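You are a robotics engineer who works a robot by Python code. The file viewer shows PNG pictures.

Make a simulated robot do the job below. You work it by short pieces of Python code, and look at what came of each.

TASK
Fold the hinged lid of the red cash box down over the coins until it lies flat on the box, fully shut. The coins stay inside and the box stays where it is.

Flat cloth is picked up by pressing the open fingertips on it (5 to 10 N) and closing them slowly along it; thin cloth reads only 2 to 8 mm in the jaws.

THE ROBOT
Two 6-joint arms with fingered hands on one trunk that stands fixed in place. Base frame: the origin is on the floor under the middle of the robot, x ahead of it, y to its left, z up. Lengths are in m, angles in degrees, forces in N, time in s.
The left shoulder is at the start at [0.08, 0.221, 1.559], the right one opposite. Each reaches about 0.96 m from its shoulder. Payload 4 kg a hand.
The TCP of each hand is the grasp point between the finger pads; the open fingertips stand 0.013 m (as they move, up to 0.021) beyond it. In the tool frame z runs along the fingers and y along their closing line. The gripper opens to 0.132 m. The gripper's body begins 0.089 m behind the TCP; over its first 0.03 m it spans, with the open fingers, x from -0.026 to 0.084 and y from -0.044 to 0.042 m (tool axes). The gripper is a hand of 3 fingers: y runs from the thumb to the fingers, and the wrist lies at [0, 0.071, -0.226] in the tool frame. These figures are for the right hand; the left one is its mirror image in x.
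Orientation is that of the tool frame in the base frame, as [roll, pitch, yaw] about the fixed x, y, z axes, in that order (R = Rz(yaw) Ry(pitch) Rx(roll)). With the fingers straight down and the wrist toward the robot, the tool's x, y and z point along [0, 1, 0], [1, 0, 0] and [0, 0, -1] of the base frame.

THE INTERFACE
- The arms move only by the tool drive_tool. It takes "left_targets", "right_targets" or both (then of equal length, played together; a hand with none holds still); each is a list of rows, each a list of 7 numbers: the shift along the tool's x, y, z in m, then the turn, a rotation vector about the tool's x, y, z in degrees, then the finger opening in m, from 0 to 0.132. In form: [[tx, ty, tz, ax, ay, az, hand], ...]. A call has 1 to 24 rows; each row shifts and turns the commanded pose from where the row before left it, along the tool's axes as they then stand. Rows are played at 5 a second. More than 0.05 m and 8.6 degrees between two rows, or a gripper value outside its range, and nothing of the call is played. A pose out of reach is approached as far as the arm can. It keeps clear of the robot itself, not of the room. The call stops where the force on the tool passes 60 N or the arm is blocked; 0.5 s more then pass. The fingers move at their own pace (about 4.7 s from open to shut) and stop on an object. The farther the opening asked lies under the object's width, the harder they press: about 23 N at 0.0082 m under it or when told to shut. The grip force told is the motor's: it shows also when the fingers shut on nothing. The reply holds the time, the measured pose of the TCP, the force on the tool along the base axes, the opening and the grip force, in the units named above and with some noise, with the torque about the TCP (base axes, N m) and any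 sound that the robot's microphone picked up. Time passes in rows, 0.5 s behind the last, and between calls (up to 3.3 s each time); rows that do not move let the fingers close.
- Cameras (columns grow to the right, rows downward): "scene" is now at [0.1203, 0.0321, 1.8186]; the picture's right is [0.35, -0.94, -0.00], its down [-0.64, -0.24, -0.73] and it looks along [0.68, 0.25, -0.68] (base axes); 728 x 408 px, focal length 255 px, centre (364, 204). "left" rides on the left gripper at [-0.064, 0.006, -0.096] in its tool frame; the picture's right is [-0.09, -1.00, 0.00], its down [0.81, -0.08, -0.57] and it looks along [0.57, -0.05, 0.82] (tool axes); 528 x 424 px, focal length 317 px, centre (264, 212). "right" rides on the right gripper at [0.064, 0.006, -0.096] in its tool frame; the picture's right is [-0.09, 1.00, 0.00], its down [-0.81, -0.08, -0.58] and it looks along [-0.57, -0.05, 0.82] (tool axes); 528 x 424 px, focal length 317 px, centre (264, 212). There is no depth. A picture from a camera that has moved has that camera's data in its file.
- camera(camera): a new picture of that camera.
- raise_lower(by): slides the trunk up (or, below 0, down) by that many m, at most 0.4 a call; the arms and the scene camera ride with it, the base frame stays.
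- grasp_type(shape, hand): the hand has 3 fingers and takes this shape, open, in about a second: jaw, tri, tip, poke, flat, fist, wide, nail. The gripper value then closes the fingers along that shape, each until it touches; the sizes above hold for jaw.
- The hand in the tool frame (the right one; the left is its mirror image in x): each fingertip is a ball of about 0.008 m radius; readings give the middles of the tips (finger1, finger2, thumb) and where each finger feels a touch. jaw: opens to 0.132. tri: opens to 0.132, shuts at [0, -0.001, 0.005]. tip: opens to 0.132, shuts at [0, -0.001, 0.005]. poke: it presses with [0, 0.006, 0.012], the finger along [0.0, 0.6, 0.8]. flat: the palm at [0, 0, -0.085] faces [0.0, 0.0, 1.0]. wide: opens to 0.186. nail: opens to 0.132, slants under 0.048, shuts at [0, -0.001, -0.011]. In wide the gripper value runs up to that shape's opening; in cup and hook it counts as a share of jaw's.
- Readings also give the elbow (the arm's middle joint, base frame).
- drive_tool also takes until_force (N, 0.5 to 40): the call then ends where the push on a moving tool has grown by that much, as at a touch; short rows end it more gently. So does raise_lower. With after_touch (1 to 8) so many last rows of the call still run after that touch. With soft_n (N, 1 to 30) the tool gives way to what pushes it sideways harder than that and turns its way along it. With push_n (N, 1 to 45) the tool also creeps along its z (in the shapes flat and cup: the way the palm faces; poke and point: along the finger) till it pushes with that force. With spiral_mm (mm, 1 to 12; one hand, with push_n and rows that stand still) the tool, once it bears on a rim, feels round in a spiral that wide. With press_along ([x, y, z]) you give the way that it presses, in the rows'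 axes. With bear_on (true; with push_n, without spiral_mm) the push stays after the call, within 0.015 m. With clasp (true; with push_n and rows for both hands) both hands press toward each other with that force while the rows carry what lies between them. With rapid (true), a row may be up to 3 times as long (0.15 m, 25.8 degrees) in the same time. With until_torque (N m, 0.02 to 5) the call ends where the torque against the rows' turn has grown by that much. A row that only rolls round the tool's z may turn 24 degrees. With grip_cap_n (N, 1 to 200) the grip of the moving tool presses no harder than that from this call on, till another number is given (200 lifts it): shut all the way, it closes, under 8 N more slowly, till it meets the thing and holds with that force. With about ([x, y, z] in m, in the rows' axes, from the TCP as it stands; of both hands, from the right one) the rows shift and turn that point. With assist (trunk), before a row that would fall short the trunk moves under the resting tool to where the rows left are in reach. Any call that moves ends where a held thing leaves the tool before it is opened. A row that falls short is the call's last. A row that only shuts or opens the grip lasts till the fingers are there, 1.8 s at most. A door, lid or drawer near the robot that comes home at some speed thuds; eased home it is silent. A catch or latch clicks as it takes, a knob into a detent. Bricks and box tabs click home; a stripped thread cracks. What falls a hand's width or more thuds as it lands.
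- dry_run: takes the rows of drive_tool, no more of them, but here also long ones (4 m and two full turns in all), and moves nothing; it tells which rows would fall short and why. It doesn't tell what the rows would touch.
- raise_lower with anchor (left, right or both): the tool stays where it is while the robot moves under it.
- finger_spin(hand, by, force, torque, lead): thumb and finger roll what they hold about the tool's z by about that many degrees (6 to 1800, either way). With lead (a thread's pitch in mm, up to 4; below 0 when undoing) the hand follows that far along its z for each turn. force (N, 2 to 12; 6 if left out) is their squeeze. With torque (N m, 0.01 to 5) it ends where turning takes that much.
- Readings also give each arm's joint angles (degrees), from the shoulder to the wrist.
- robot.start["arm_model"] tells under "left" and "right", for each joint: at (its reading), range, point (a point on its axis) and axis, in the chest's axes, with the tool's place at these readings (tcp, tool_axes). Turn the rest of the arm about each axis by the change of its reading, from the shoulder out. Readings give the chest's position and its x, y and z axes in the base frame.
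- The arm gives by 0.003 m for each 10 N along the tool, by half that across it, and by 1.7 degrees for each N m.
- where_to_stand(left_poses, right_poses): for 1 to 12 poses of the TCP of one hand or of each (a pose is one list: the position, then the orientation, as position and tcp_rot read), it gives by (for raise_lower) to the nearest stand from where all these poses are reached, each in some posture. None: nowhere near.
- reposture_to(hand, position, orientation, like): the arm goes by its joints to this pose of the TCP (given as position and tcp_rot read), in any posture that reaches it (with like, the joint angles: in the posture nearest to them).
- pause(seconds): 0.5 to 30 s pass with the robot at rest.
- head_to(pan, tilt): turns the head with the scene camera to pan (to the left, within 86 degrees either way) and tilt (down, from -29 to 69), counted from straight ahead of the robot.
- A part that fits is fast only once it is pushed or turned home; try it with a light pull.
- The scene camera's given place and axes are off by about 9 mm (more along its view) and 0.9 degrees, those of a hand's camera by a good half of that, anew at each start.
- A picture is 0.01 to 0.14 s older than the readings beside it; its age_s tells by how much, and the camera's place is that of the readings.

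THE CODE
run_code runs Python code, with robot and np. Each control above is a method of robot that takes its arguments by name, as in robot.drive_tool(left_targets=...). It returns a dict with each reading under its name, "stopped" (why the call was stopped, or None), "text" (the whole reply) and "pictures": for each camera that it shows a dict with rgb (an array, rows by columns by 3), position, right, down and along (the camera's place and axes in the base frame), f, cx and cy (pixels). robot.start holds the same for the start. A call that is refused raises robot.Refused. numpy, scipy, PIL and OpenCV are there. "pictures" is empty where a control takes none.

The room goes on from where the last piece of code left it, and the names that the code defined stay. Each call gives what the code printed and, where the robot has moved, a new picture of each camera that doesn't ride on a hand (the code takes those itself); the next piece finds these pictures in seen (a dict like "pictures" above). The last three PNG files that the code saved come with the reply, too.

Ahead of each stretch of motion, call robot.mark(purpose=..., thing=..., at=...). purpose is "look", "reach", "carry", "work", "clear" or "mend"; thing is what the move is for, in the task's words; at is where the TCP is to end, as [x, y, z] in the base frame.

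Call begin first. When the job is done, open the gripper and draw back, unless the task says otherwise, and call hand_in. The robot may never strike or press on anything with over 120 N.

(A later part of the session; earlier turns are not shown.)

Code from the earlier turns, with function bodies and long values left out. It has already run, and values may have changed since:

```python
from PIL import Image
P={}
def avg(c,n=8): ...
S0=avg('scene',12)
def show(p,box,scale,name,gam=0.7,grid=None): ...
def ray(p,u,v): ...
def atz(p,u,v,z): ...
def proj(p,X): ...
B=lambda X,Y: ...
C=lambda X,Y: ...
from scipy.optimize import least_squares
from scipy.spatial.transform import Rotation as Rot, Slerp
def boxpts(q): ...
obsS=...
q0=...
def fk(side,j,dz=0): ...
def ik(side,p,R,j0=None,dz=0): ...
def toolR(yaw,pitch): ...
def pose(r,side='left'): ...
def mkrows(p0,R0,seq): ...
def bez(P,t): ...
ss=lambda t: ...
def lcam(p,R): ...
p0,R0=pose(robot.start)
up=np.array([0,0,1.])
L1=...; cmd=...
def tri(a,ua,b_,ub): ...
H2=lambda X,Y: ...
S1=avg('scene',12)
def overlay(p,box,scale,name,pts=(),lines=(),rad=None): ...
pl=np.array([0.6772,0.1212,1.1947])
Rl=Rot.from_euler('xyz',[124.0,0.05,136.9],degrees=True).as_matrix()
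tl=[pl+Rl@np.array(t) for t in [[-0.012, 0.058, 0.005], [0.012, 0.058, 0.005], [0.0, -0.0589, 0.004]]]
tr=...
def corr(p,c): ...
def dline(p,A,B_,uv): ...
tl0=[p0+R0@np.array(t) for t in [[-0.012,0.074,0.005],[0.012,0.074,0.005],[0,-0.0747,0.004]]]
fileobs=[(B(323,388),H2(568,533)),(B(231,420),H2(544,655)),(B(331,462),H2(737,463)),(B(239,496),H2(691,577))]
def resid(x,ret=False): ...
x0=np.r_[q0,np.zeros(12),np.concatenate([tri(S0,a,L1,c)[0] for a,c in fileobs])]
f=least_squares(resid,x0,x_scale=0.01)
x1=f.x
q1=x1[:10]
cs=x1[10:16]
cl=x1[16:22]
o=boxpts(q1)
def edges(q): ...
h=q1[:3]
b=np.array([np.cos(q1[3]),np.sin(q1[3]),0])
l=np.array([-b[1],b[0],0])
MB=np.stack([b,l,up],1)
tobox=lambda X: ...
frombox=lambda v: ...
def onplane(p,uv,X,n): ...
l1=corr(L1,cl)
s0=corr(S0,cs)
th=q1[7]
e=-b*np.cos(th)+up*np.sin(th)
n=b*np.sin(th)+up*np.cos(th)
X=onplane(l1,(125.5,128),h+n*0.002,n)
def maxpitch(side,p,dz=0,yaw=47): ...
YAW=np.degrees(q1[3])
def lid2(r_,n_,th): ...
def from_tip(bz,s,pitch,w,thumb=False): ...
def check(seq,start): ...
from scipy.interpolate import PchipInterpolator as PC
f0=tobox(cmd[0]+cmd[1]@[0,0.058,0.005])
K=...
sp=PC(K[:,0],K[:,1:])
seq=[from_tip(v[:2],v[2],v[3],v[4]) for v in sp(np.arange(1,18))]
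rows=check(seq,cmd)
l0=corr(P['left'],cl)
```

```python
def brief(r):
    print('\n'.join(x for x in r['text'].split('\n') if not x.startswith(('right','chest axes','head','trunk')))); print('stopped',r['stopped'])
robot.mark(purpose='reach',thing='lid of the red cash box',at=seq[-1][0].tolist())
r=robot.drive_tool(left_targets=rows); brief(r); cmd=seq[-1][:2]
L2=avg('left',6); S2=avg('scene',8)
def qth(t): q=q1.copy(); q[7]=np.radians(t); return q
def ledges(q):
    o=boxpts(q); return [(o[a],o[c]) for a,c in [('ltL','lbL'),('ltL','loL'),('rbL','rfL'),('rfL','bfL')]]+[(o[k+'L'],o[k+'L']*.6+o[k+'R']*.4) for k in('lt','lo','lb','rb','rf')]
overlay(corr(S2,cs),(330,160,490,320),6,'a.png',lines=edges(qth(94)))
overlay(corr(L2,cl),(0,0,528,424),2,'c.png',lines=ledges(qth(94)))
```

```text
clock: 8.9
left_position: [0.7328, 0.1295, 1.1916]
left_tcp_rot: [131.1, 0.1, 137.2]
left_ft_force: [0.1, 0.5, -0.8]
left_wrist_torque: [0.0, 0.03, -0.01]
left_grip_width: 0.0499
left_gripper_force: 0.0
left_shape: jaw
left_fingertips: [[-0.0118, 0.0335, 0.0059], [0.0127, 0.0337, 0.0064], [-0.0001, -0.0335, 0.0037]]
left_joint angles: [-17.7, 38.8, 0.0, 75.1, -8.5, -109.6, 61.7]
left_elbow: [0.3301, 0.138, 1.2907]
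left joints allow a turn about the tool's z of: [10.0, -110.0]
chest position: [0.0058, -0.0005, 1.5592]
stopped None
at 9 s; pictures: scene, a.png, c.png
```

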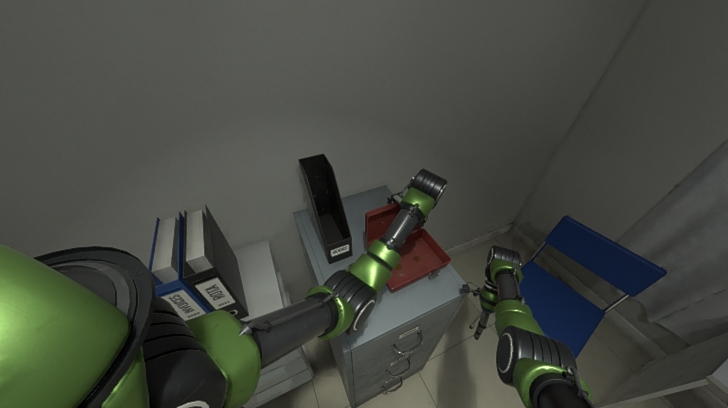

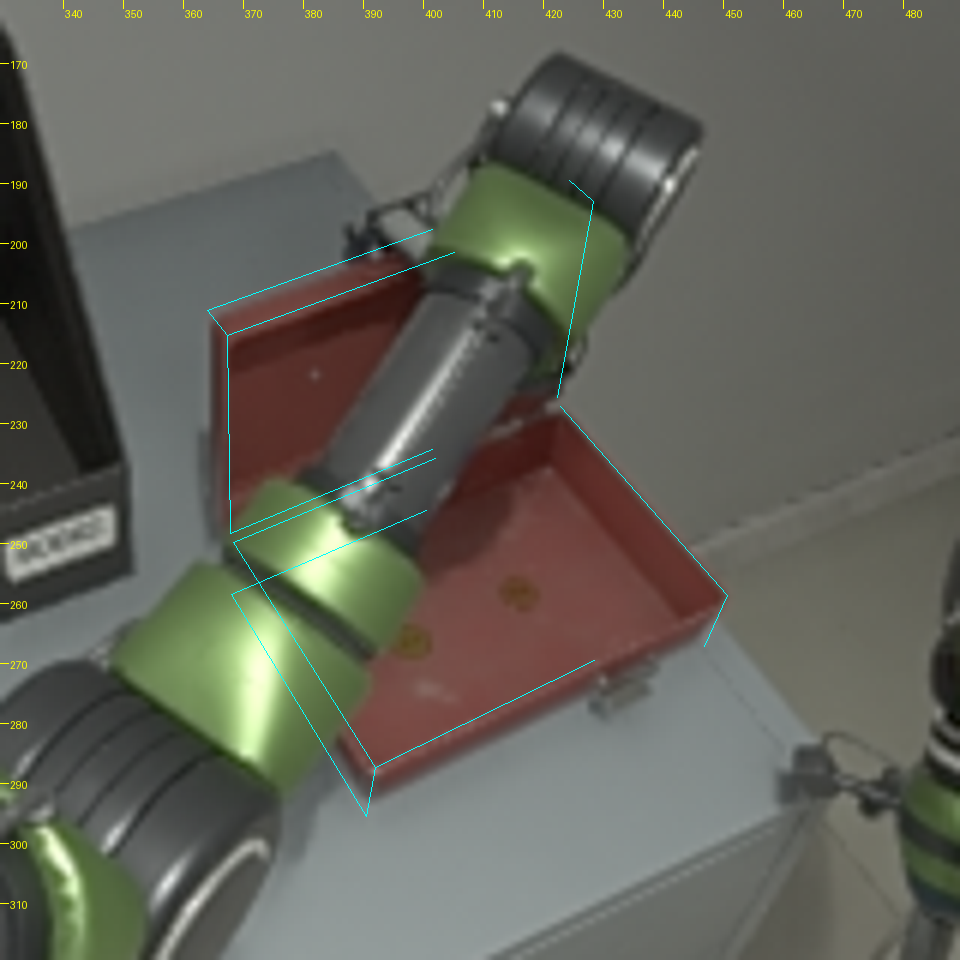

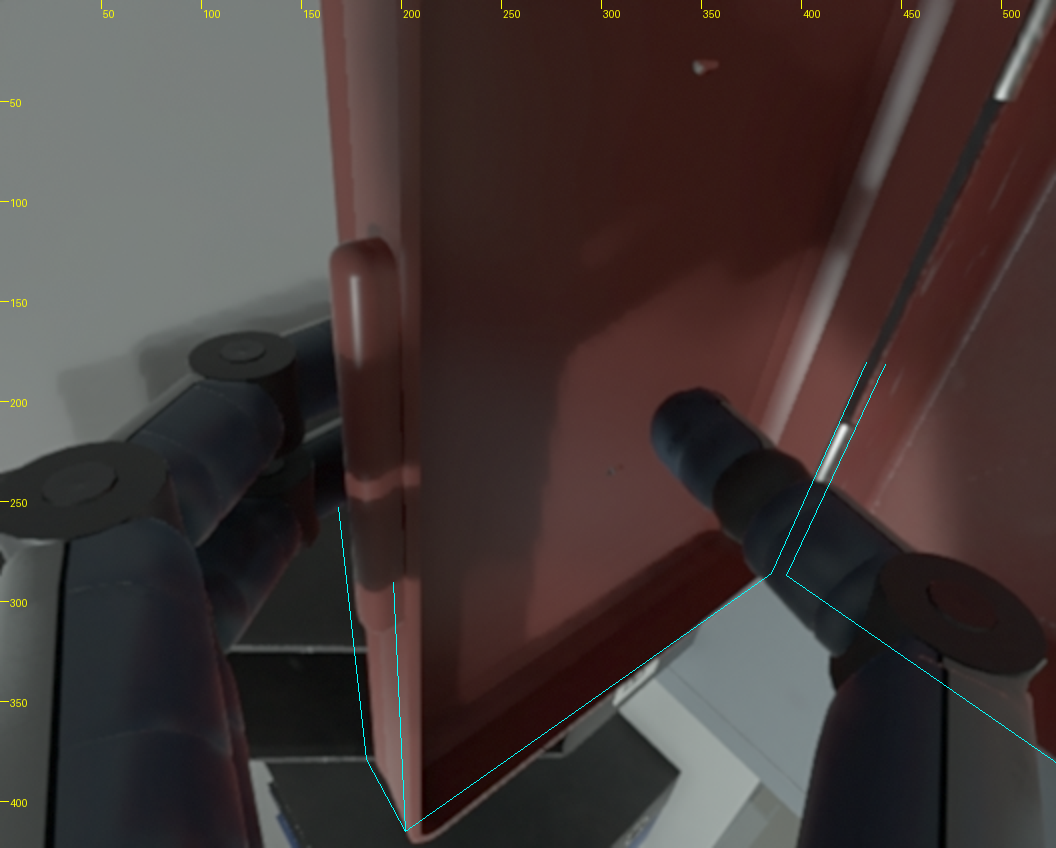

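```python
def resid2(x,ret=False):
    R=resid(x[:34],True); q=x[:10].copy(); q[7]=x[34]; o=boxpts(q); l2=corr(L2,x[16:22]); l1=corr(L1,x[16:22])
    hh=q[:3]; ll=np.array([-np.sin(q[3]),np.cos(q[3]),0])
    R['l2']=np.array([dline(l2,o['ltL'],o['ltR'],H2(408,0))/3,dline(l2,o['ltL'],o['ltR'],H2(412,820))/2,
      dline(l2,o['ltL'],o['lbL'],H2(440,836)),dline(l2,o['ltL'],o['lbL'],H2(755,582)),
      dline(l2,o['loL'],o['loR'],H2(321,0))/3,dline(l2,o['loL'],o['loR'],H2(376,755))/3,
      dline(l2,hh,hh+ll,H2(1003,98))])/1.5
    R['kn']=np.r_[proj(l2,hh+ll*x[35])-H2(843,425),proj(l2,hh+ll*x[36])-H2(819,482),proj(l1,hh+ll*x[35])-(330+545/7,110+250/7),proj(l1,hh+ll*x[36])-(330+420/7,110+605/7)]/1.5
    return R if ret else np.concatenate(list(R.values()))
f=least_squares(resid2,np.r_[x1,1.62,0.055,0.09],x_scale=0.01); x2=f.x
print(x2[:10],np.degrees(x2[[3,7,34]]),x2[35:],x2[16:22]); print(tobox(x2[:3]))
for k,v in resid2(x2,True).items(): print(k,v.round(1))
# lip, in lid coordinates, from both hand views
def lidframe(q,th):
    b=np.array([np.cos(q[3]),np.sin(q[3]),0]); l=np.array([-b[1],b[0],0]); return np.stack([-b*np.cos(th)+up*np.sin(th),l,b*np.sin(th)+up*np.cos(th)],1)
def lidline(p,uv,th):
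    M=lidframe(x2,th); o,d=ray(corr(p,x2[16:22]),*uv); return M.T@(o-x2[:3]),M.T@d
def inter(a,c):
    t=np.linalg.solve(np.stack([a[1][[0,2]],-c[1][[0,2]]],1),(c[0]-a[0])[[0,2]]); return a[0]+a[1]*t[0],c[0]+c[1]*t[1]
print(inter(lidline(L1,(125.5,124),x2[7]),lidline(L2,H2(361,625),x2[34])))
for p,uv,t in[(L1,(125.5,124),x2[7]),(L2,H2(361,625),x2[34]),(L2,H2(330,255),x2[34]),(L2,H2(395,250),x2[34]),(L2,H2(378,633),x2[34])]:
    o_,d_=lidline(p,uv,t); print([ (o_+d_*(n_-o_[2])/d_[2]).round(4) for n_ in(0,0.004,0.008,0.012)])
show(L2,(140,90,240,340),5,'a.png',gam=0.55)
```

```text
[0.7272 0.1102 1.06   0.8189 0.2383 0.1616 0.0532 1.8326 0.0195 0.004 ] [ 46.9185 105.0019  91.8456] [0.0486 0.0815] [ 0.0004 -0.0041 -0.0089  0.0013  0.0015  0.0058]
[-0.0004  0.0004 -0.0012]
box [ 0.2 -0.5 -0.7 -0.3 -0.2  0.4  0.7 -2.1 -0.8  2.9  0.8 -0.3 -0.5 -0.6
  0.3 -0.3  1.2 -0.2 -0.5  0.5  0.4 -0.3 -0.5 -1.9  1.4  2.3]
stips [-0.9  1.2  0.1  1.2 -0.1 -1.3]
ltips [ 0.7 -0.8  0.3  0.   0.6 -0.1 -0.6 -0.2 -1.   0.2 -0.3 -0.2]
lines [-0.2 -1.4  0.2 -0.2 -0.1 -0.5 -0.2 -0.7 -1.6 -0.4  0.1  0.9  1.3 -2. ]
file [ 0.8 -0.4  0.1  0.5 -0.5  0.4  0.1  0.  -0.6 -0.2 -0.2 -0.2  0.1 -0.3
  0.2 -0.3]
fz [-0.2  0.2 -0.2  0.3  0.6  0.5 -0.1]
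prior [ 0.8  1.3  0.5 -1.1  0.9 -0.5  0.1 -1.4 -1.5  0.2  0.2  0.8]
l2 [ 0.3 -0.8  0.  -0.8  0.7 -0.2 -1.6]
kn [ 0.4 -0.4 -2.9  5.1 -0.   0.5  1.4 -5.1]
(array([0.1721, 0.0304, 0.007 ]), array([0.1721, 0.0306, 0.007 ]))
[array([0.1717, 0.0279, 0.    ]), array([0.1719, 0.0293, 0.004 ]), array([0.1721, 0.0308, 0.008 ]), array([0.1724, 0.0322, 0.012 ])]
[array([0.1751, 0.0208, 0.    ]), array([0.1734, 0.0264, 0.004 ]), array([0.1717, 0.032 , 0.008 ]), array([0.17  , 0.0376, 0.012 ])]
[array([ 0.1747, -0.0386,  0.    ]), array([ 0.173 , -0.0369,  0.004 ]), array([ 0.1712, -0.0353,  0.008 ]), array([ 0.1695, -0.0336,  0.012 ])]
[array([ 0.1673, -0.0379,  0.    ]), array([ 0.165 , -0.0362,  0.004 ]), array([ 0.1628, -0.0345,  0.008 ]), array([ 0.1605, -0.0328,  0.012 ])]
[array([0.1724, 0.0249, 0.    ]), array([0.1705, 0.0308, 0.004 ]), array([0.1686, 0.0367, 0.008 ]), array([0.1667, 0.0426, 0.012 ])]
at 9 s; pictures: a.png
```

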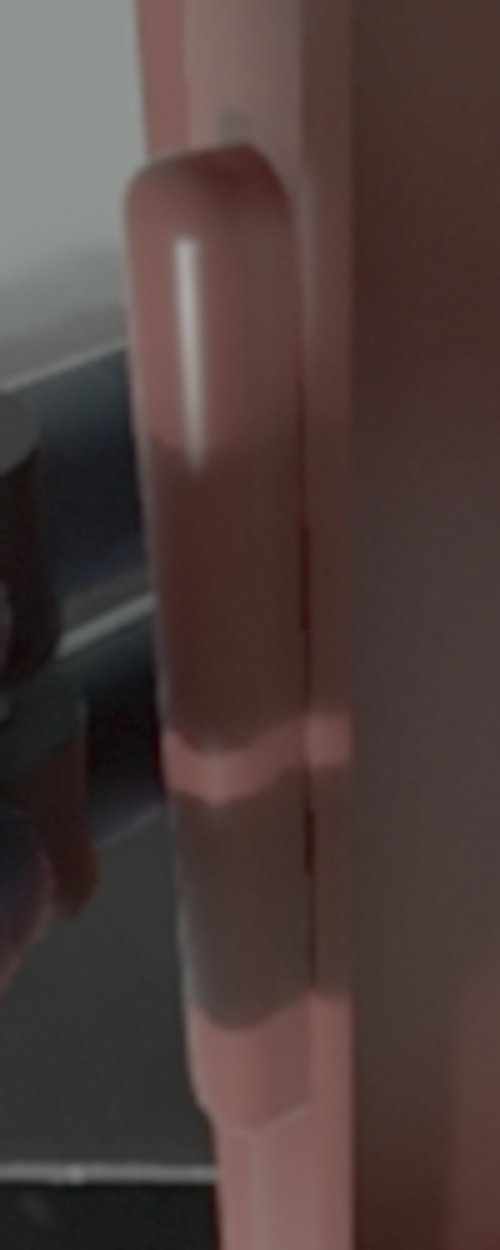

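```python
h=np.array([0.7274,0.1102,1.0604]); cl=x2[16:22]; cs=x2[10:16]; q1=x2[:10].copy()
p2,R2=pose(r); l2=corr(L2,cl)
for nm,uv,x in[('f dip',H2(242,352),-0.021),('f pip',H2(78,483),-0.022),('th ip',H2(963,608),-0.011),('th dip',H2(760,495),-0.003),('th tip',H2(695,432),0)]:
    print(nm,R2.T@(onplane(l2,uv,p2+R2[:,0]*x,R2[:,0])-p2))
def thumb_pts(p,R,w):
    k=(w-0.05)
    J=np.array([[-w/2-.009,.004,.008],[-.041-k*.36,-.02,.0085],[-.049-k*.22,-.049,.01],[-.035,-.09,.011]])
    Q=np.concatenate([np.linspace(a,c,12) for a,c in zip(J[:-1],J[1:])])
    return np.array([tobox(p+R@[0,y,z])[[0,2]] for y,z,_ in Q]),Q[:,2]
lidshape=np.concatenate([np.linspace([0.02,.018],[.163,.018],100),np.linspace([.163,.018],[.163,0],15),[[.1655,0],[.168,.003],[.1705,.0035],[.172,.006]]])
def rest(p,R,w,th0):
    T,rad=thumb_pts(p,R,w)
    for t in np.arange(th0,-.1,-.2):
        Lp=lid2(lidshape[:,0],lidshape[:,1],t).T; D=np.linalg.norm(Lp[:,None]-T[None],axis=2)-rad
        if D.min()<0:
            i,k=np.unravel_index(D.argmin(),D.shape); return t,lidshape[i],k
    return 0,None,None
K=np.array([[0,94,.153,.034,41,.05],[3,89,.153,.034,40,.038],[6,81,.153,.033,38,.036],[11,63,.152,.031,37,.036],[16,45,.146,.03,41,.036],[20,32,.138,.03,46,.036],[24,22,.131,.03,48,.036]])
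sp=PC(K[:,0],K[:,1:]); V=sp(np.arange(1,25))
seq=[from_tip(lid2(v[1],v[2],v[0]),0.008,v[3],v[4]) for v in V]
j=r['left_joint angles']
for v,(p,R,w) in zip(V,seq):
    j,e_=ik('left',p,R,j); T,_=thumb_pts(p,R,w); print('a %.0f'%v[0],'thumb',T[0],'r %.3f'%np.linalg.norm(T[0]),'rest %.1f %s %s'%rest(p,R,w,v[0]),j.round(0),round(e_,1))
rows=mkrows(*cmd,seq); print(np.linalg.norm(np.array(rows)[:,:3],axis=1).round(3)); print(robot.dry_run(left_targets=rows)['text'])
```

```text
f dip [-0.021   0.0463 -0.0129]
f pip [-0.022   0.0522 -0.0461]
th ip [-0.011  -0.0558 -0.0474]
th dip [-0.003  -0.0405 -0.0179]
th tip [ 0.     -0.0348  0.0043]
a 93 thumb [0.     0.1053] r 0.105 rest 84.4 [0.1052 0.018 ] 0 [ -18.   39.    0.   73.   -9. -109.   62.] 0.0
a 91 thumb [-0.0014  0.1094] r 0.109 rest 83.9 [0.1096 0.018 ] 0 [ -18.   39.    0.   74.   -9. -109.   62.] 0.0
a 89 thumb [-0.0048  0.1121] r 0.112 rest 82.4 [0.1124 0.018 ] 0 [ -19.   39.    0.   75.  -10. -110.   62.] 0.0
a 87 thumb [-0.0101  0.1136] r 0.114 rest 79.9 [0.1139 0.018 ] 0 [ -19.   38.    0.   76.  -10. -110.   63.] 0.0
a 84 thumb [-0.0168  0.1146] r 0.116 rest 76.6 [0.1153 0.018 ] 0 [ -20.   38.    0.   77.  -11. -110.   63.] 0.0
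a 81 thumb [-0.0248  0.1151] r 0.118 rest 72.8 [0.1168 0.018 ] 0 [ -21.   37.    0.   78.  -12. -110.   64.] 0.0
a 78 thumb [-0.0337  0.1151] r 0.120 rest 68.8 [0.1197 0.018 ] 0 [ -22.   36.    0.   79.  -12. -111.   65.] 0.0
a 74 thumb [-0.0436  0.1143] r 0.122 rest 64.4 [0.1226 0.018 ] 0 [ -23.   36.    0.   80.  -13. -111.   65.] 0.0
a 70 thumb [-0.0539  0.1128] r 0.125 rest 59.7 [0.124 0.018] 0 [ -24.   35.    0.   81.  -13. -111.   66.] 0.0
a 67 thumb [-0.0642  0.1106] r 0.128 rest 55.3 [0.1269 0.018 ] 0 [ -25.   34.    0.   81.  -13. -111.   67.] 0.0
a 63 thumb [-0.0741  0.1078] r 0.131 rest 51.0 [0.1298 0.018 ] 0 [ -26.   34.    0.   82.  -13. -112.   68.] 0.0
a 59 thumb [-0.0836  0.1044] r 0.134 rest 48.0 [0.163 0.   ] 14 [ -27.   33.    0.   82.  -13. -112.   69.] 0.0
a 56 thumb [-0.0929  0.1002] r 0.137 rest 45.3 [0.163 0.   ] 11 [ -28.   33.    0.   83.  -13. -112.   70.] 0.0
a 52 thumb [-0.1018  0.0955] r 0.140 rest 42.5 [0.163 0.   ] 10 [ -28.   33.    0.   83.  -12. -112.   71.] 0.0
a 48 thumb [-0.1101  0.0904] r 0.142 rest 39.9 [0.163 0.   ] 8 [ -29.   32.    0.   83.  -10. -112.   72.] 0.0
a 45 thumb [-0.1176  0.0851] r 0.145 rest 37.2 [0.163 0.   ] 7 [ -29.   32.    0.   83.   -9. -112.   73.] 0.0
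a 42 thumb [-0.1243  0.0796] r 0.148 rest 34.4 [0.163 0.   ] 6 [ -29.   32.    0.   82.   -8. -112.   73.] 0.0
a 38 thumb [-0.1305  0.0738] r 0.150 rest 31.8 [0.163 0.   ] 5 [ -29.   32.    0.   82.   -7. -112.   74.] 0.0
a 35 thumb [-0.1357  0.0681] r 0.152 rest 29.2 [0.163 0.   ] 5 [ -29.   31.    0.   82.   -5. -112.   75.] 0.0
a 32 thumb [-0.14    0.0625] r 0.153 rest 27.0 [0.163 0.   ] 4 [ -29.   31.    0.   81.   -4. -112.   75.] 0.0
a 29 thumb [-0.1434  0.0571] r 0.154 rest 24.8 [0.1655 0.    ] 5 [ -29.   31.    0.   81.   -3. -111.   75.] 0.0
a 27 thumb [-0.1463  0.0519] r 0.155 rest 22.6 [0.1655 0.    ] 5 [ -29.   31.    0.   81.   -3. -111.   76.] 0.0
a 24 thumb [-0.1486  0.0469] r 0.156 rest 20.8 [0.1655 0.    ] 5 [ -30.   31.    0.   80.   -2. -110.   76.] 0.0
a 22 thumb [-0.1503  0.0422] r 0.156 rest 19.2 [0.1655 0.    ] 5 [ -30.   30.    0.   80.   -2. -110.   76.] 0.0
[0.003 0.004 0.005 0.006 0.007 0.008 0.009 0.01  0.011 0.011 0.01  0.01
 0.01  0.01  0.009 0.009 0.009 0.008 0.008 0.007 0.006 0.006 0.006 0.005]
every row is in reach
left fingertips at the last pose, as now bent (base frame): [[0.658, 0.031, 1.144], [0.641, 0.048, 1.144], [0.614, 0.001, 1.1]]
at 9 s; pictures: scene
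```

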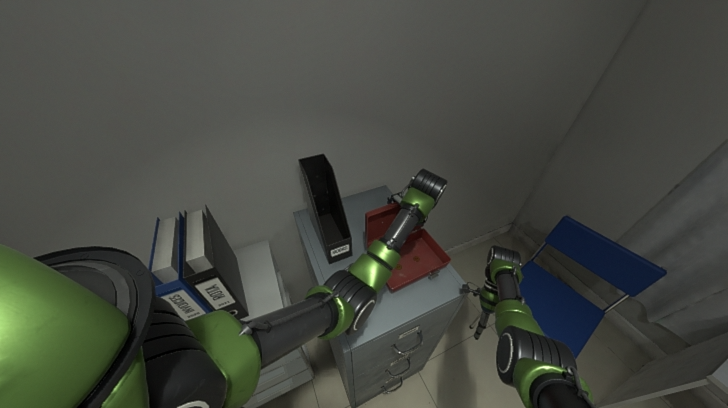

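```python
K=np.array([[0,94,.153,.034,41,.05],[3,89,.153,.034,40,.037],[6,81,.153,.033,39,.037],[11,63,.153,.031,38,.037],[16,45,.142,.03,42,.037],[20,31,.132,.03,46,.037],[24,20,.132,.031,46,.037]])
sp=PC(K[:,0],K[:,1:]); V=sp(np.arange(1,25))
seq=[from_tip(lid2(v[1],v[2],v[0]),0.008,v[3],v[4]) for v in V]
print(rest(*seq[-1],20),thumb_pts(*seq[-1])[0][0])
rows=mkrows(*cmd,seq); d=robot.dry_run(left_targets=rows)['text']; print(d)
if 'every row' in d:
    robot.mark(purpose='work',thing='lid of the red cash box',at=seq[-1][0].tolist())
    r=robot.drive_tool(left_targets=rows,grip_cap_n=8); brief(r); cmd=seq[-1][:2]
    L3=avg('left',6); S3=avg('scene',8)
    overlay(corr(S3,cs),(330,160,490,320),6,'a.png',lines=edges(qth(18)))
    overlay(corr(L3,cl),(0,0,528,424),2,'c.png',lines=ledges(qth(18)))
```

```text
(np.float64(17.20000000000001), array([0.1655, 0.    ]), np.int64(4)) [-0.153   0.0375]
every row is in reach
left fingertips at the last pose, as now bent (base frame): [[0.656, 0.029, 1.141], [0.638, 0.045, 1.141], [0.613, 0.0, 1.095]]
clock: 14.3
left_position: [0.6269, 0.0161, 1.1215]
left_tcp_rot: [136.1, 0.1, 137.1]
left_ft_force: [-0.4, 0.9, -2.3]
left_wrist_torque: [0.0, -0.06, -0.01]
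left_grip_width: 0.0379
left_gripper_force: 0.1
left_shape: jaw
left_fingertips: [[-0.0124, 0.0256, 0.005], [0.0116, 0.0267, 0.0048], [0.0003, -0.0276, 0.0034]]
left_touch: [-, -, [0.0001, -0.0231, -0.0035]]
left_joint angles: [-30.8, 29.0, 0.0, 81.6, -4.2, -109.5, 76.5]
left_elbow: [0.2645, 0.1111, 1.2506]
left joints allow a turn about the tool's z of: [10.0, -100.0]
chest position: [0.0056, -0.0009, 1.5592]
stopped None
at 14 s; pictures: scene, a.png, c.png
```

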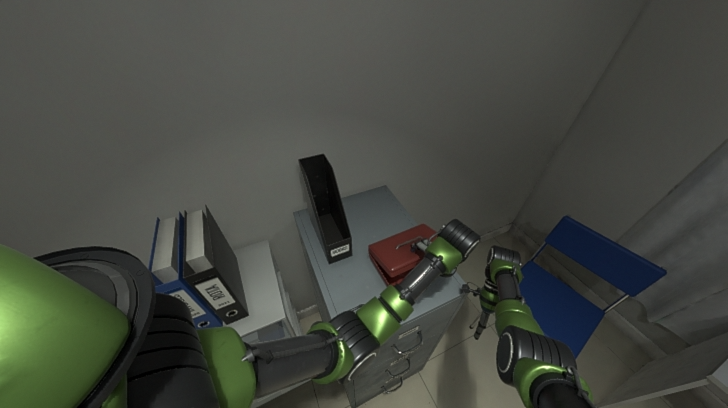

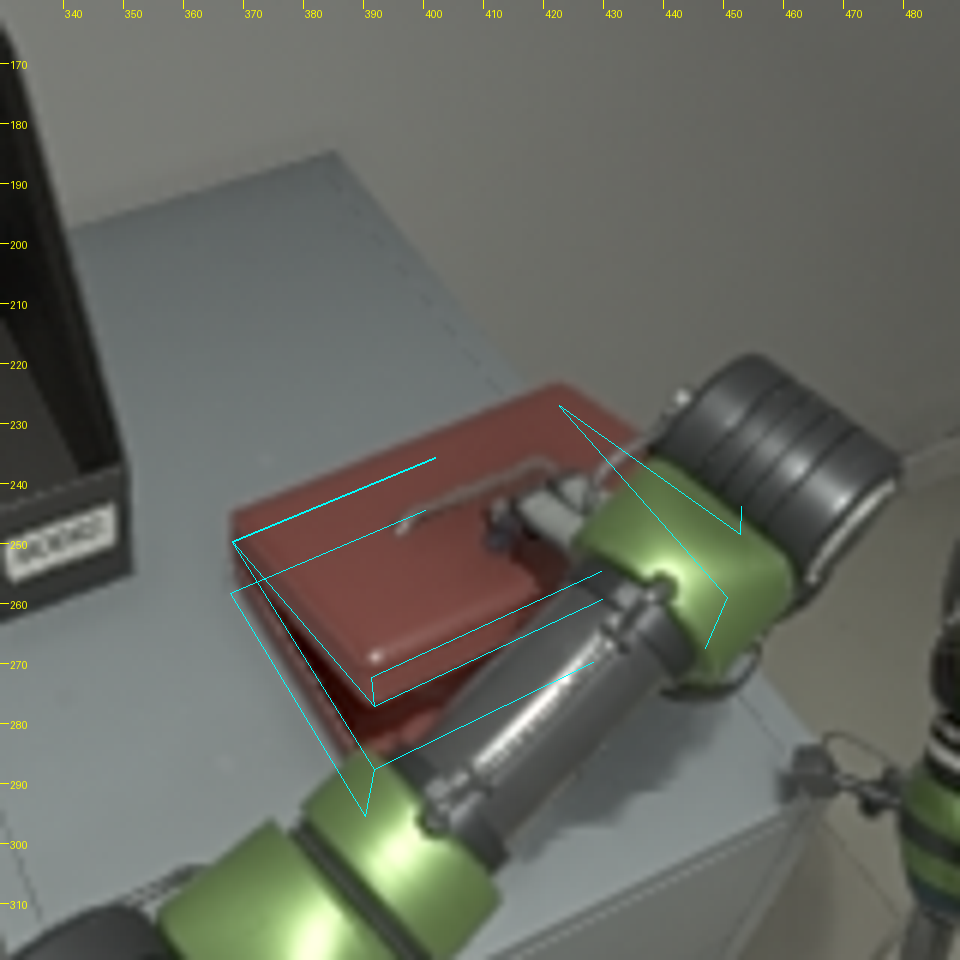

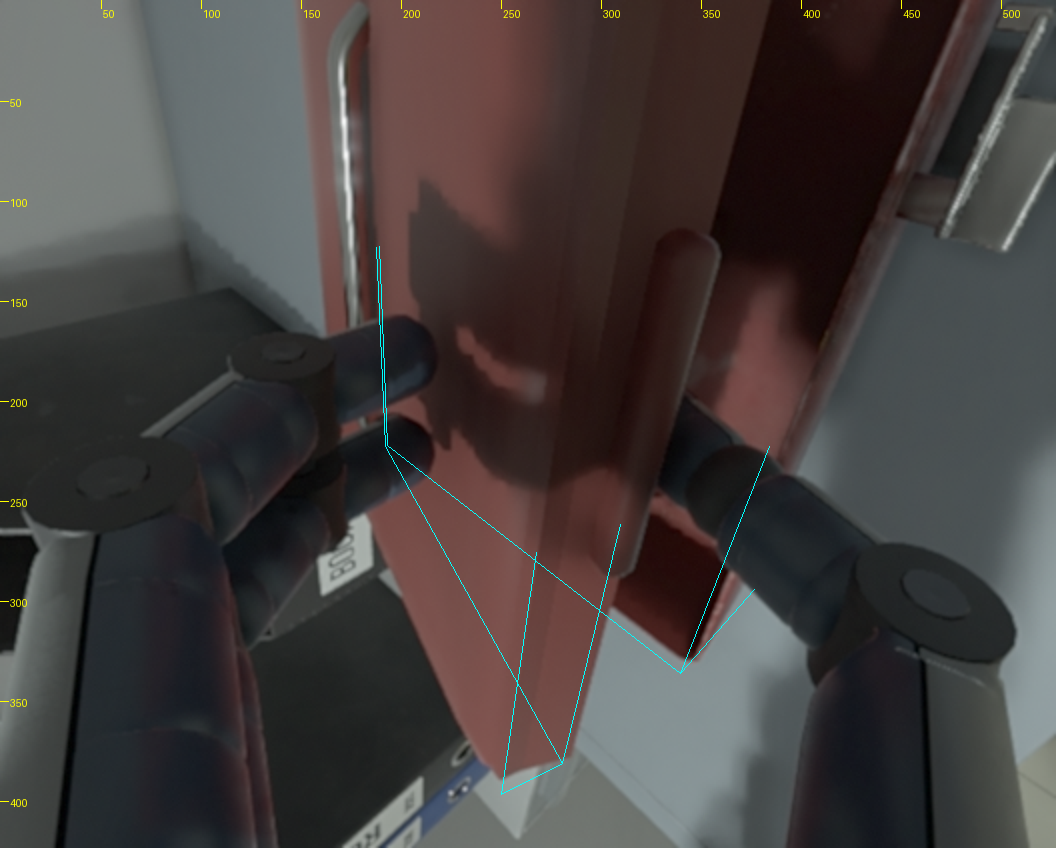

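```python
p3,R3=pose(r); l3=corr(L3,cl)
t=tobox(p3+R3@[0,-0.0231,-0.0035]); print('touch',t,np.hypot(t[0],t[2]),np.degrees(np.arctan2(t[2],-t[0])))
print('thumb',tobox(p3+R3@np.array(r['left_fingertips'][2])),'cam',tobox(l3['position']))
show(L3,(300,0,528,340),3,'a.png',gam=0.55,grid=20)
for uv in [H2(965,0),H2(985,0),H2(1000,0),H2(815,370),H2(826,375),H2(835,380),H2(695,660)]:
    print(uv,[tobox(atz(l3,*uv,h[2]+dz)) for dz in(0,-0.003,-0.053)])
for uv in [H2(950,237),H2(1005,250),H2(900,205)]: print('key',[tobox(atz(l3,*uv,h[2]+dz)) for dz in(-.01,-0.025)])
for uv in [H2(769,0),H2(719,210),H2(607,615),H2(565,755),H2(720,262),H2(635,565)]:
    o_,d_=ray(l3,*uv); M=lidframe(q1,np.radians(17)); o_=M.T@(o_-h); d_=M.T@d_; print('lid rim',[(o_+d_*(n_-o_[2])/d_[2]).round(4) for n_ in(0,0.005)])
a=Image.fromarray(np.hstack([S0['rgb'][225:295,350:410],S3['rgb'][225:295,350:410]]).astype(np.uint8)); a.resize((1200,700),Image.BICUBIC).save('b.png')
```

```text
touch [-0.1564  0.0098  0.0476] 0.1634839951490691 16.929016171355087
thumb [-0.1549  0.0101  0.0395] cam [-0.2031 -0.0636  0.1373]
(482.5, 0.0) [array([-0.1692, -0.0675,  0.    ]), array([-0.1685, -0.0676, -0.003 ]), array([-0.1561, -0.069 , -0.053 ])]
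(492.5, 0.0) [array([-0.172 , -0.0677,  0.    ]), array([-0.1713, -0.0678, -0.003 ]), array([-0.16  , -0.0693, -0.053 ])]
(500.0, 0.0) [array([-0.1741, -0.0679,  0.    ]), array([-0.1734, -0.068 , -0.003 ]), array([-0.1629, -0.0695, -0.053 ])]
(407.5, 185.0) [array([-0.169 ,  0.0014,  0.    ]), array([-0.1682,  0.0028, -0.003 ]), array([-0.1558,  0.0265, -0.053 ])]
(413.0, 187.5) [array([-0.1715,  0.0015,  0.    ]), array([-0.1708,  0.0029, -0.003 ]), array([-0.1593,  0.0266, -0.053 ])]
(417.5, 190.0) [array([-0.1736,  0.0017,  0.    ]), array([-0.173 ,  0.0032, -0.003 ]), array([-0.1623,  0.027 , -0.053 ])]
(347.5, 330.0) [array([-0.1679,  0.1093,  0.    ]), array([-0.1671,  0.1131, -0.003 ]), array([-0.1543,  0.1761, -0.053 ])]
key [array([-0.1806, -0.0304, -0.01  ]), array([-0.1784, -0.027 , -0.025 ])]
key [array([-0.1901, -0.0307, -0.01  ]), array([-0.1887, -0.0273, -0.025 ])]
key [array([-0.1698, -0.0337, -0.01  ]), array([-0.1665, -0.0306, -0.025 ])]
lid rim [array([ 0.1667, -0.0652,  0.    ]), array([ 0.1714, -0.0652,  0.005 ])]
lid rim [array([ 0.1675, -0.0398,  0.    ]), array([ 0.1721, -0.0415,  0.005 ])]
lid rim [array([0.1659, 0.0536, 0.    ]), array([0.1706, 0.0454, 0.005 ])]
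lid rim [array([0.1635, 0.1205, 0.    ]), array([0.1684, 0.1077, 0.005 ])]
lid rim [array([ 0.1703, -0.033 ,  0.    ]), array([ 0.1747, -0.0352,  0.005 ])]
lid rim [array([0.17  , 0.0327, 0.    ]), array([0.1745, 0.0259, 0.005 ])]
at 14 s; pictures: a.png, b.png
```

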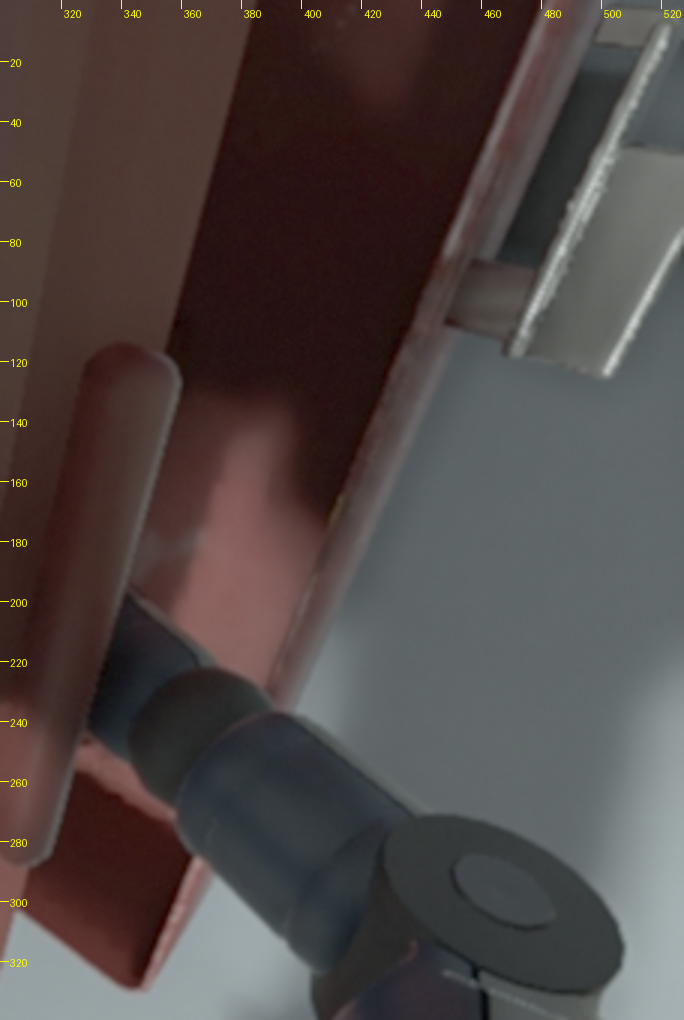

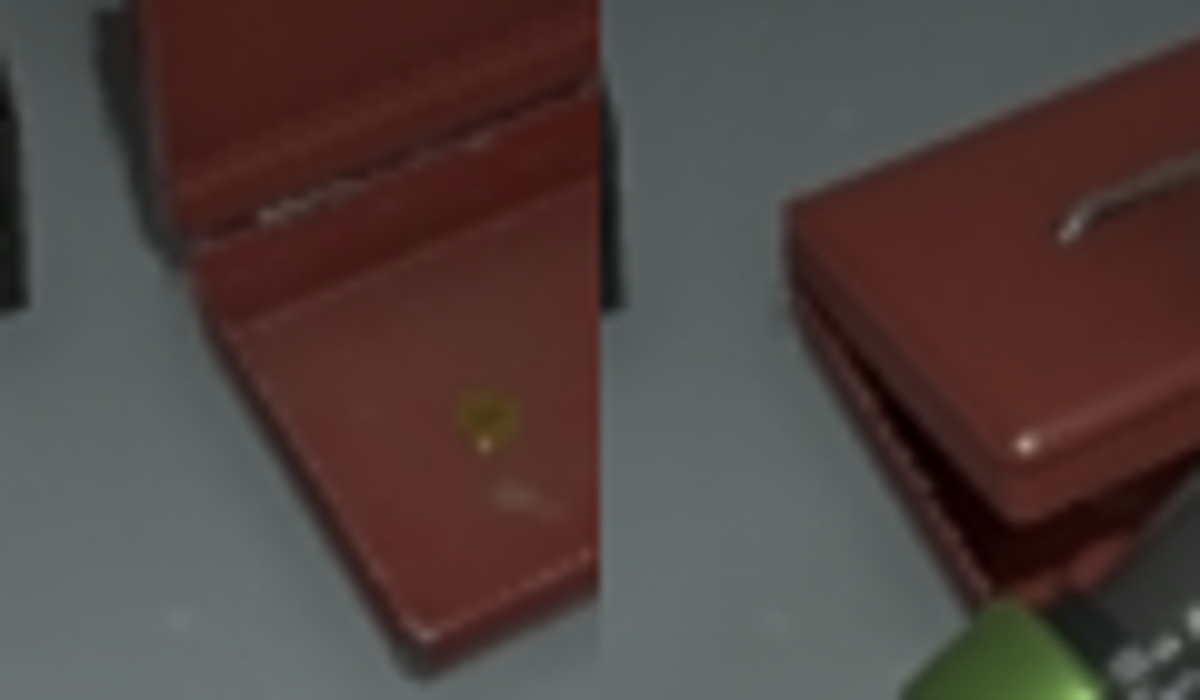

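```python
t0=tobox(p3+R3@[0,-0.0275,0.004]); print(t0)
K=np.array([[0,t0[0],t0[2],46],[5,-0.163,0.023,45],[9,-0.171,0.012,44],[13,-0.1765,0.003,43],[17,-0.177,-0.004,43],[24,-0.1775,-0.0145,43]])
V=PC(K[:,0],K[:,1:])(np.arange(1,25))
seq=[from_tip(v[:2],t0[1],v[2],0.037,thumb=True) for v in V]
rows=mkrows(p3,R3,seq); d=robot.dry_run(left_targets=rows)['text']; print(d)
if 'every row' in d:
    robot.mark(purpose='work',thing='lid of the red cash box',at=seq[-1][0].tolist())
    r=robot.drive_tool(left_targets=rows,until_force=7); brief(r)
    p4,R4=pose(r); print([tobox(p4+R4@np.array(t)) for t in r['left_fingertips']])
    L4=avg('left',6); S4=avg('scene',8)
    overlay(corr(S4,cs),(330,160,490,320),6,'a.png')
    overlay(corr(L4,cl),(0,0,528,424),2,'c.png')
```

```text
[-0.1544  0.0098  0.0391]
every row is in reach
left fingertips at the last pose, as now bent (base frame): [[0.635, 0.005, 1.084], [0.617, 0.022, 1.085], [0.601, -0.013, 1.046]]
clock: 19.9
left_position: [0.6106, -0.0027, 1.0731]
left_tcp_rot: [132.8, 0.2, 137.3]
left_ft_force: [-1.7, 0.3, 2.8]
left_wrist_torque: [0.04, -0.05, 0.0]
left_grip_width: 0.0367
left_gripper_force: 0.0
left_shape: jaw
left_fingertips: [[-0.0123, 0.0277, 0.0061], [0.0116, 0.0267, 0.0048], [0.0003, -0.0276, 0.0034]]
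left_touch: [[-0.0114, 0.0229, 0.0115], [0.0115, 0.0213, 0.0095], [0.0006, -0.0189, 0.0035]]
left_joint angles: [-34.7, 26.6, 0.0, 76.3, -7.3, -101.5, 80.4]
left_elbow: [0.2445, 0.1068, 1.2422]
left joints allow a turn about the tool's z of: [30.0, -90.0]
chest position: [0.004, -0.0, 1.5585]
heard: click
stopped in row 24 (left hand): the force on the tool changed by as much as was asked; the commanded pose now lies on the row's line, as far along as the tool got
stopped stopped in row 24 (left hand): the force on the tool changed by as much as was asked; the commanded pose now lies on the row's line, as far along as the tool got
[array([-0.1389, -0.0032,  0.0289]), array([-0.1406,  0.0207,  0.029 ]), array([-0.1785,  0.0092, -0.0099])]
at 20 s; pictures: scene, a.png, c.png
```

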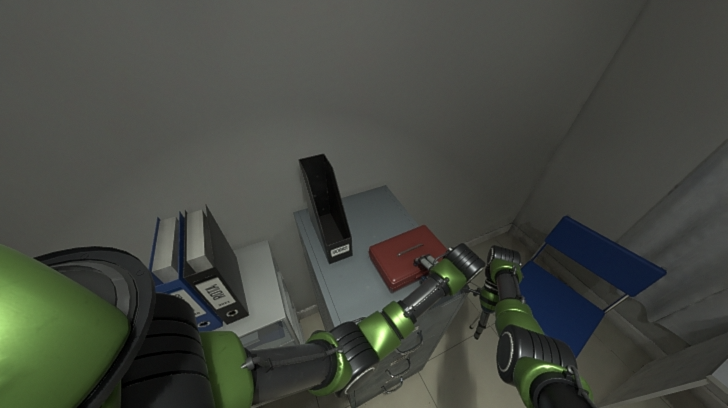

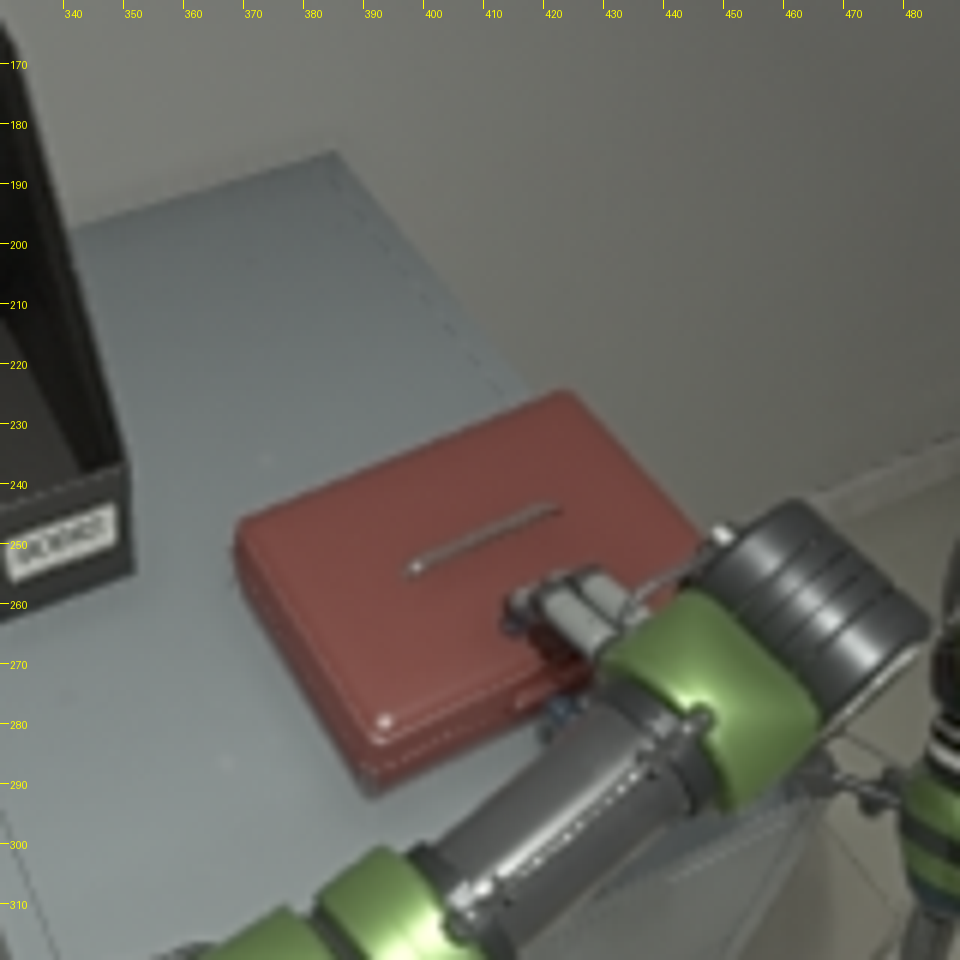

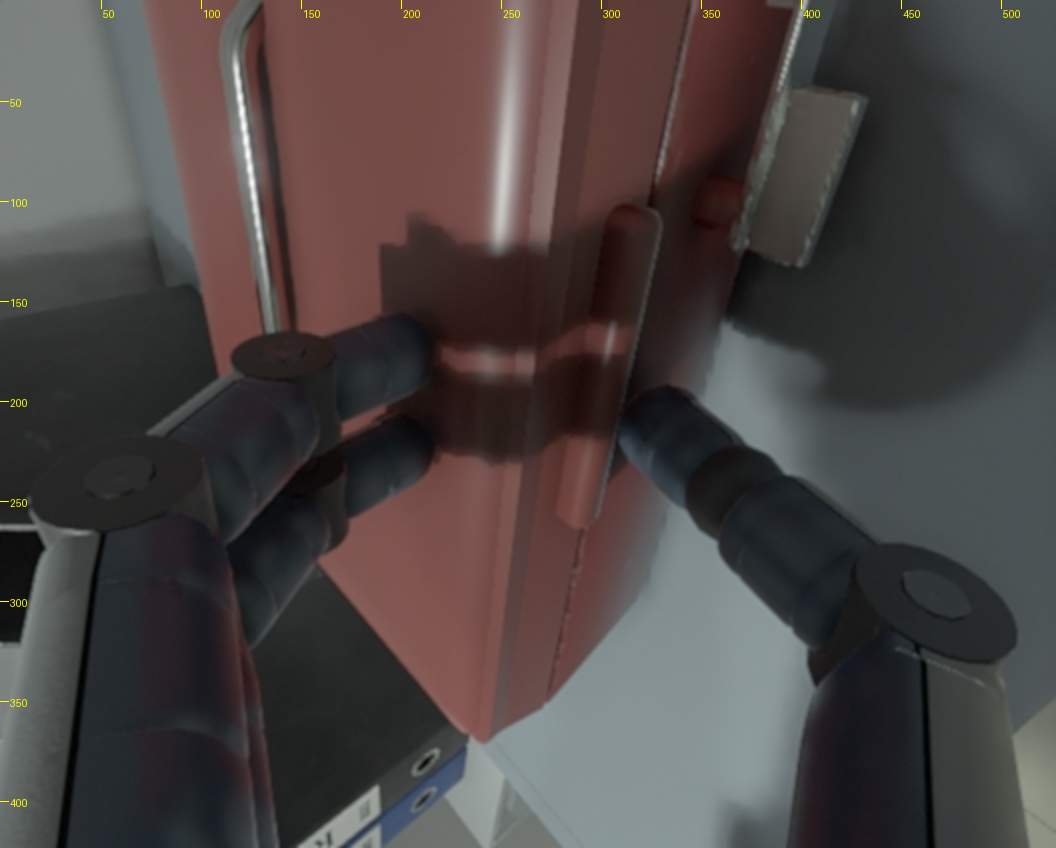

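```python
show(L4,(240,0,440,150),5,'a.png',gam=0.6)
show(L4,(210,230,350,390),6,'b.png',gam=0.6)
l4=corr(L4,cl); print(tobox(l4['position']))
print([tobox(p4+R4@np.array(t)) for t in r['left_touch']])
for uv in [H2(692,0),H2(657,195),H2(583,535),H2(550,695)]:
    print([tobox(onplane(l4,uv,frombox([bb,0,0]),b)) for bb in(-0.167,-0.169)])
```

```text
[-0.2316 -0.0634  0.0878]
[array([-0.1382, -0.0023,  0.0217]), array([-0.1408,  0.0206,  0.0218]), array([-0.1725,  0.0095, -0.0035])]
[array([-0.167 , -0.0634, -0.0056]), array([-0.169 , -0.0634, -0.0027])]
[array([-0.167 , -0.0355, -0.0067]), array([-0.169 , -0.0363, -0.0037])]
[array([-0.167 ,  0.0445, -0.0044]), array([-0.169 ,  0.0411, -0.0015])]
[array([-0.167 ,  0.1109, -0.0035]), array([-0.169 ,  0.1055, -0.0006])]
at 20 s; pictures: a.png, b.png
```

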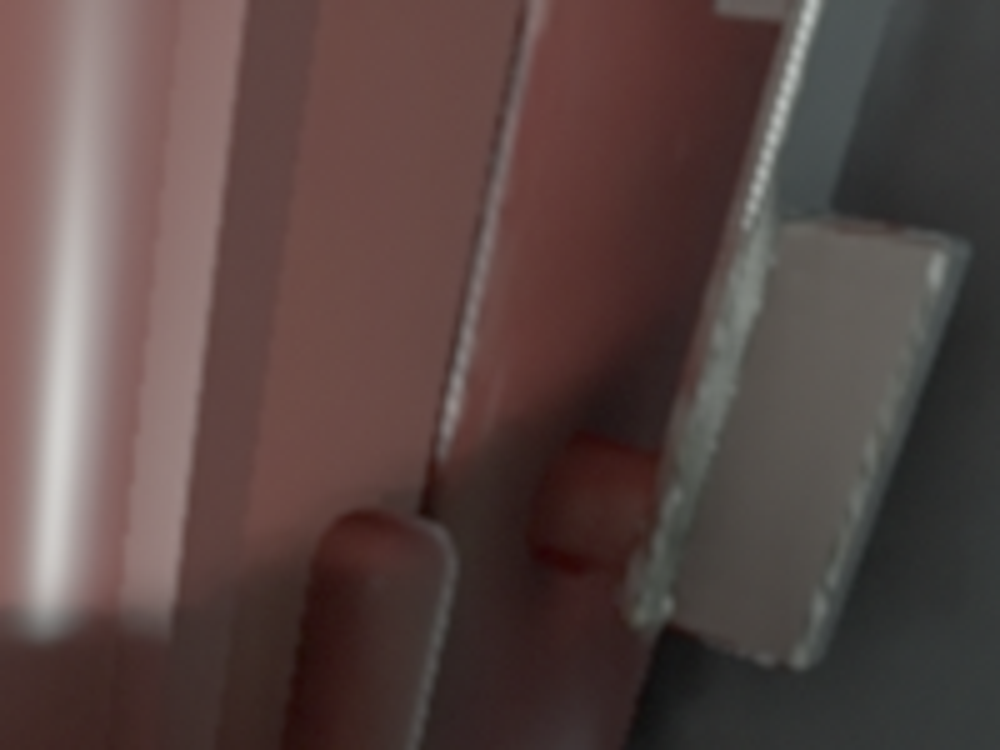

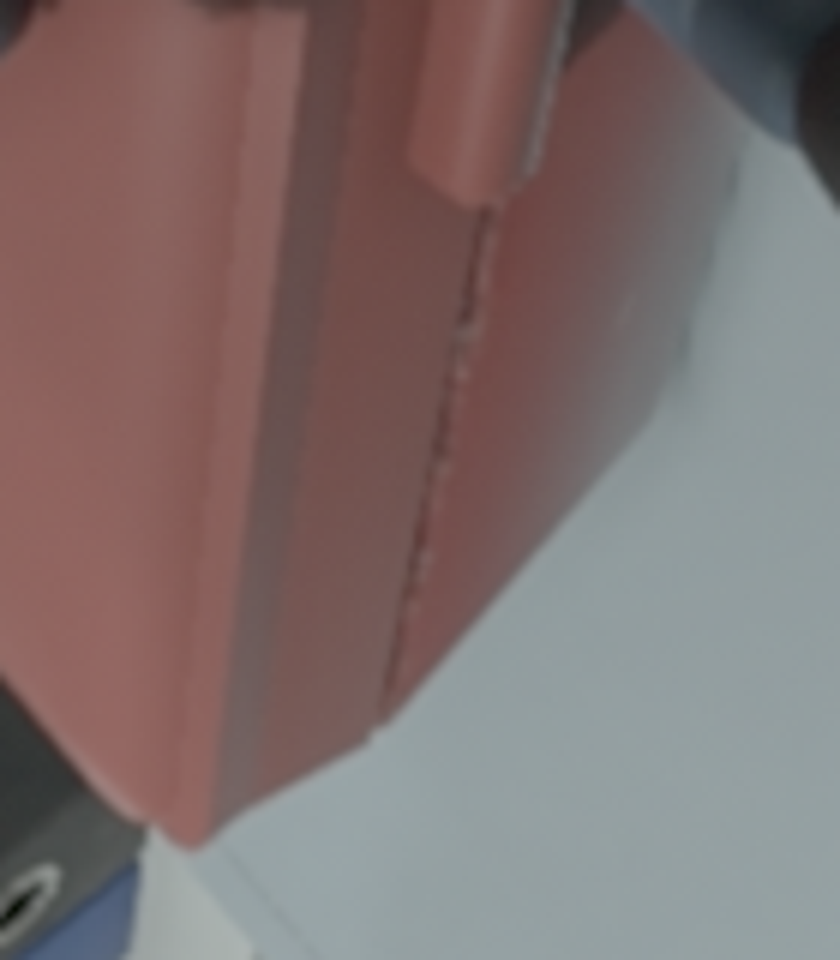

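```python
pe=np.array([0.46,0.05,1.17]); Re=toolR(40,30); sl=Slerp([0,1],Rot.from_matrix([R4,Re]))
N=18; seq=[]
for i in range(1,N+1):
    t=ss((i-1)/(N-1)); seq.append((bez([p4,p4-b*0.04+up*0.015,[0.53,-0.01,1.16],pe],t),sl(t).as_matrix(),min(0.132,0.038+0.0056*i)))
j=r['left_joint angles']
for p,R,w in seq:
    j,e_=ik('left',p,R,j); print(tobox(p+R@[0,-w/2-.009,.004]),tobox(p+R@[0,w/2+.008,.005]),j.round(0),round(e_,1))
rows=mkrows(p4,R4,seq); d=robot.dry_run(left_targets=rows)['text']; print(d)
if 'every row' in d:
    robot.mark(purpose='clear',thing='lid of the red cash box',at=pe.tolist())
    r=robot.drive_tool(left_targets=rows); brief(r)
    L5=avg('left',4); S5=avg('scene',8)
    show(S5,(350,180,470,300),9,'a.png',grid=10); show(L5,(0,0,528,424),2,'c.png')
```

```text
[-0.1802  0.0089 -0.0126] [-0.1383  0.0091  0.0312] [ -34.   27.    0.   75.   -7. -101.   80.] 0.0
[-0.1832  0.0089 -0.0142] [-0.1376  0.0091  0.0337] [ -35.   27.    0.   75.   -7. -101.   80.] 0.0
[-0.1882  0.0092 -0.0149] [-0.1392  0.0092  0.0375] [ -35.   27.    0.   76.   -8. -101.   81.] 0.0
[-0.1948  0.0101 -0.0144] [-0.1425  0.0099  0.0427] [ -36.   26.    0.   77.   -8. -102.   81.] 0.0
[-0.2024  0.0124 -0.0123] [-0.1472  0.0118  0.0497] [ -37.   26.    0.   78.   -9. -103.   81.] 0.0
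[-0.2105  0.0164 -0.0084] [-0.1526  0.0153  0.0587] [ -38.   25.    0.   80.  -10. -104.   81.] 0.0
[-0.2186  0.0226 -0.0027] [-0.1584  0.0209  0.0697] [ -39.   24.    0.   83.  -11. -105.   81.] 0.0
[-0.2264  0.0313  0.0044] [-0.1641  0.0289  0.0824] [ -40.   22.    0.   87.  -12. -107.   81.] 0.0
[-0.2336  0.0426  0.0125] [-0.1695  0.0395  0.0961] [ -41.   21.    0.   91.  -14. -109.   80.] 0.0
[-0.2399  0.0562  0.0208] [-0.1742  0.0522  0.1102] [ -42.   19.    0.   95.  -15. -111.   80.] 0.0
[-0.2451  0.0718  0.0286] [-0.1781  0.0669  0.1239] [ -43.   17.    0.   99.  -17. -114.   79.] 0.0
[-0.2494  0.0885  0.0351] [-0.1811  0.0828  0.1363] [ -44.   14.    0.  104.  -18. -115.   78.] 1.5
[-0.2527  0.1057  0.04  ] [-0.1832  0.0991  0.147 ] [ -45.   11.    0.  108.  -20. -115.   77.] 5.9
[-0.2552  0.1222  0.0429] [-0.1845  0.1148  0.1557] [ -46.    8.    0.  112.  -21. -115.   76.] 9.1
[-0.2571  0.137   0.0439] [-0.185   0.1288  0.1625] [ -46.    6.    0.  115.  -23. -115.   76.] 11.1
[-0.2586  0.1489  0.0434] [-0.1849  0.14    0.1675] [ -47.    4.    0.  117.  -23. -115.   76.] 12.1
[-0.2597  0.1568  0.0424] [-0.1846  0.1474  0.1708] [ -47.    3.    0.  119.  -24. -115.   75.] 12.6
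[-0.2596  0.1596  0.0426] [-0.1849  0.1501  0.1712] [ -47.    2.    0.  119.  -24. -115.   75.] 12.7
left hand would fall short: row 13, 14, 16 (row 13: joint 5 at its end (1 is at the shoulder); short by 0.02 m and 1.0 degrees; no clear posture reaches the last pose from here; it does with the tool turned by [10.0, -12.0, 0.0] degrees about the base axes; with assist the robot looks for a place from which the rows are in reach)
left fingertips at the last pose, as now bent (base frame): [[0.483, 0.054, 1.189], [0.467, 0.072, 1.19], [0.453, 0.045, 1.144]]
at 20 s; pictures: scene
```

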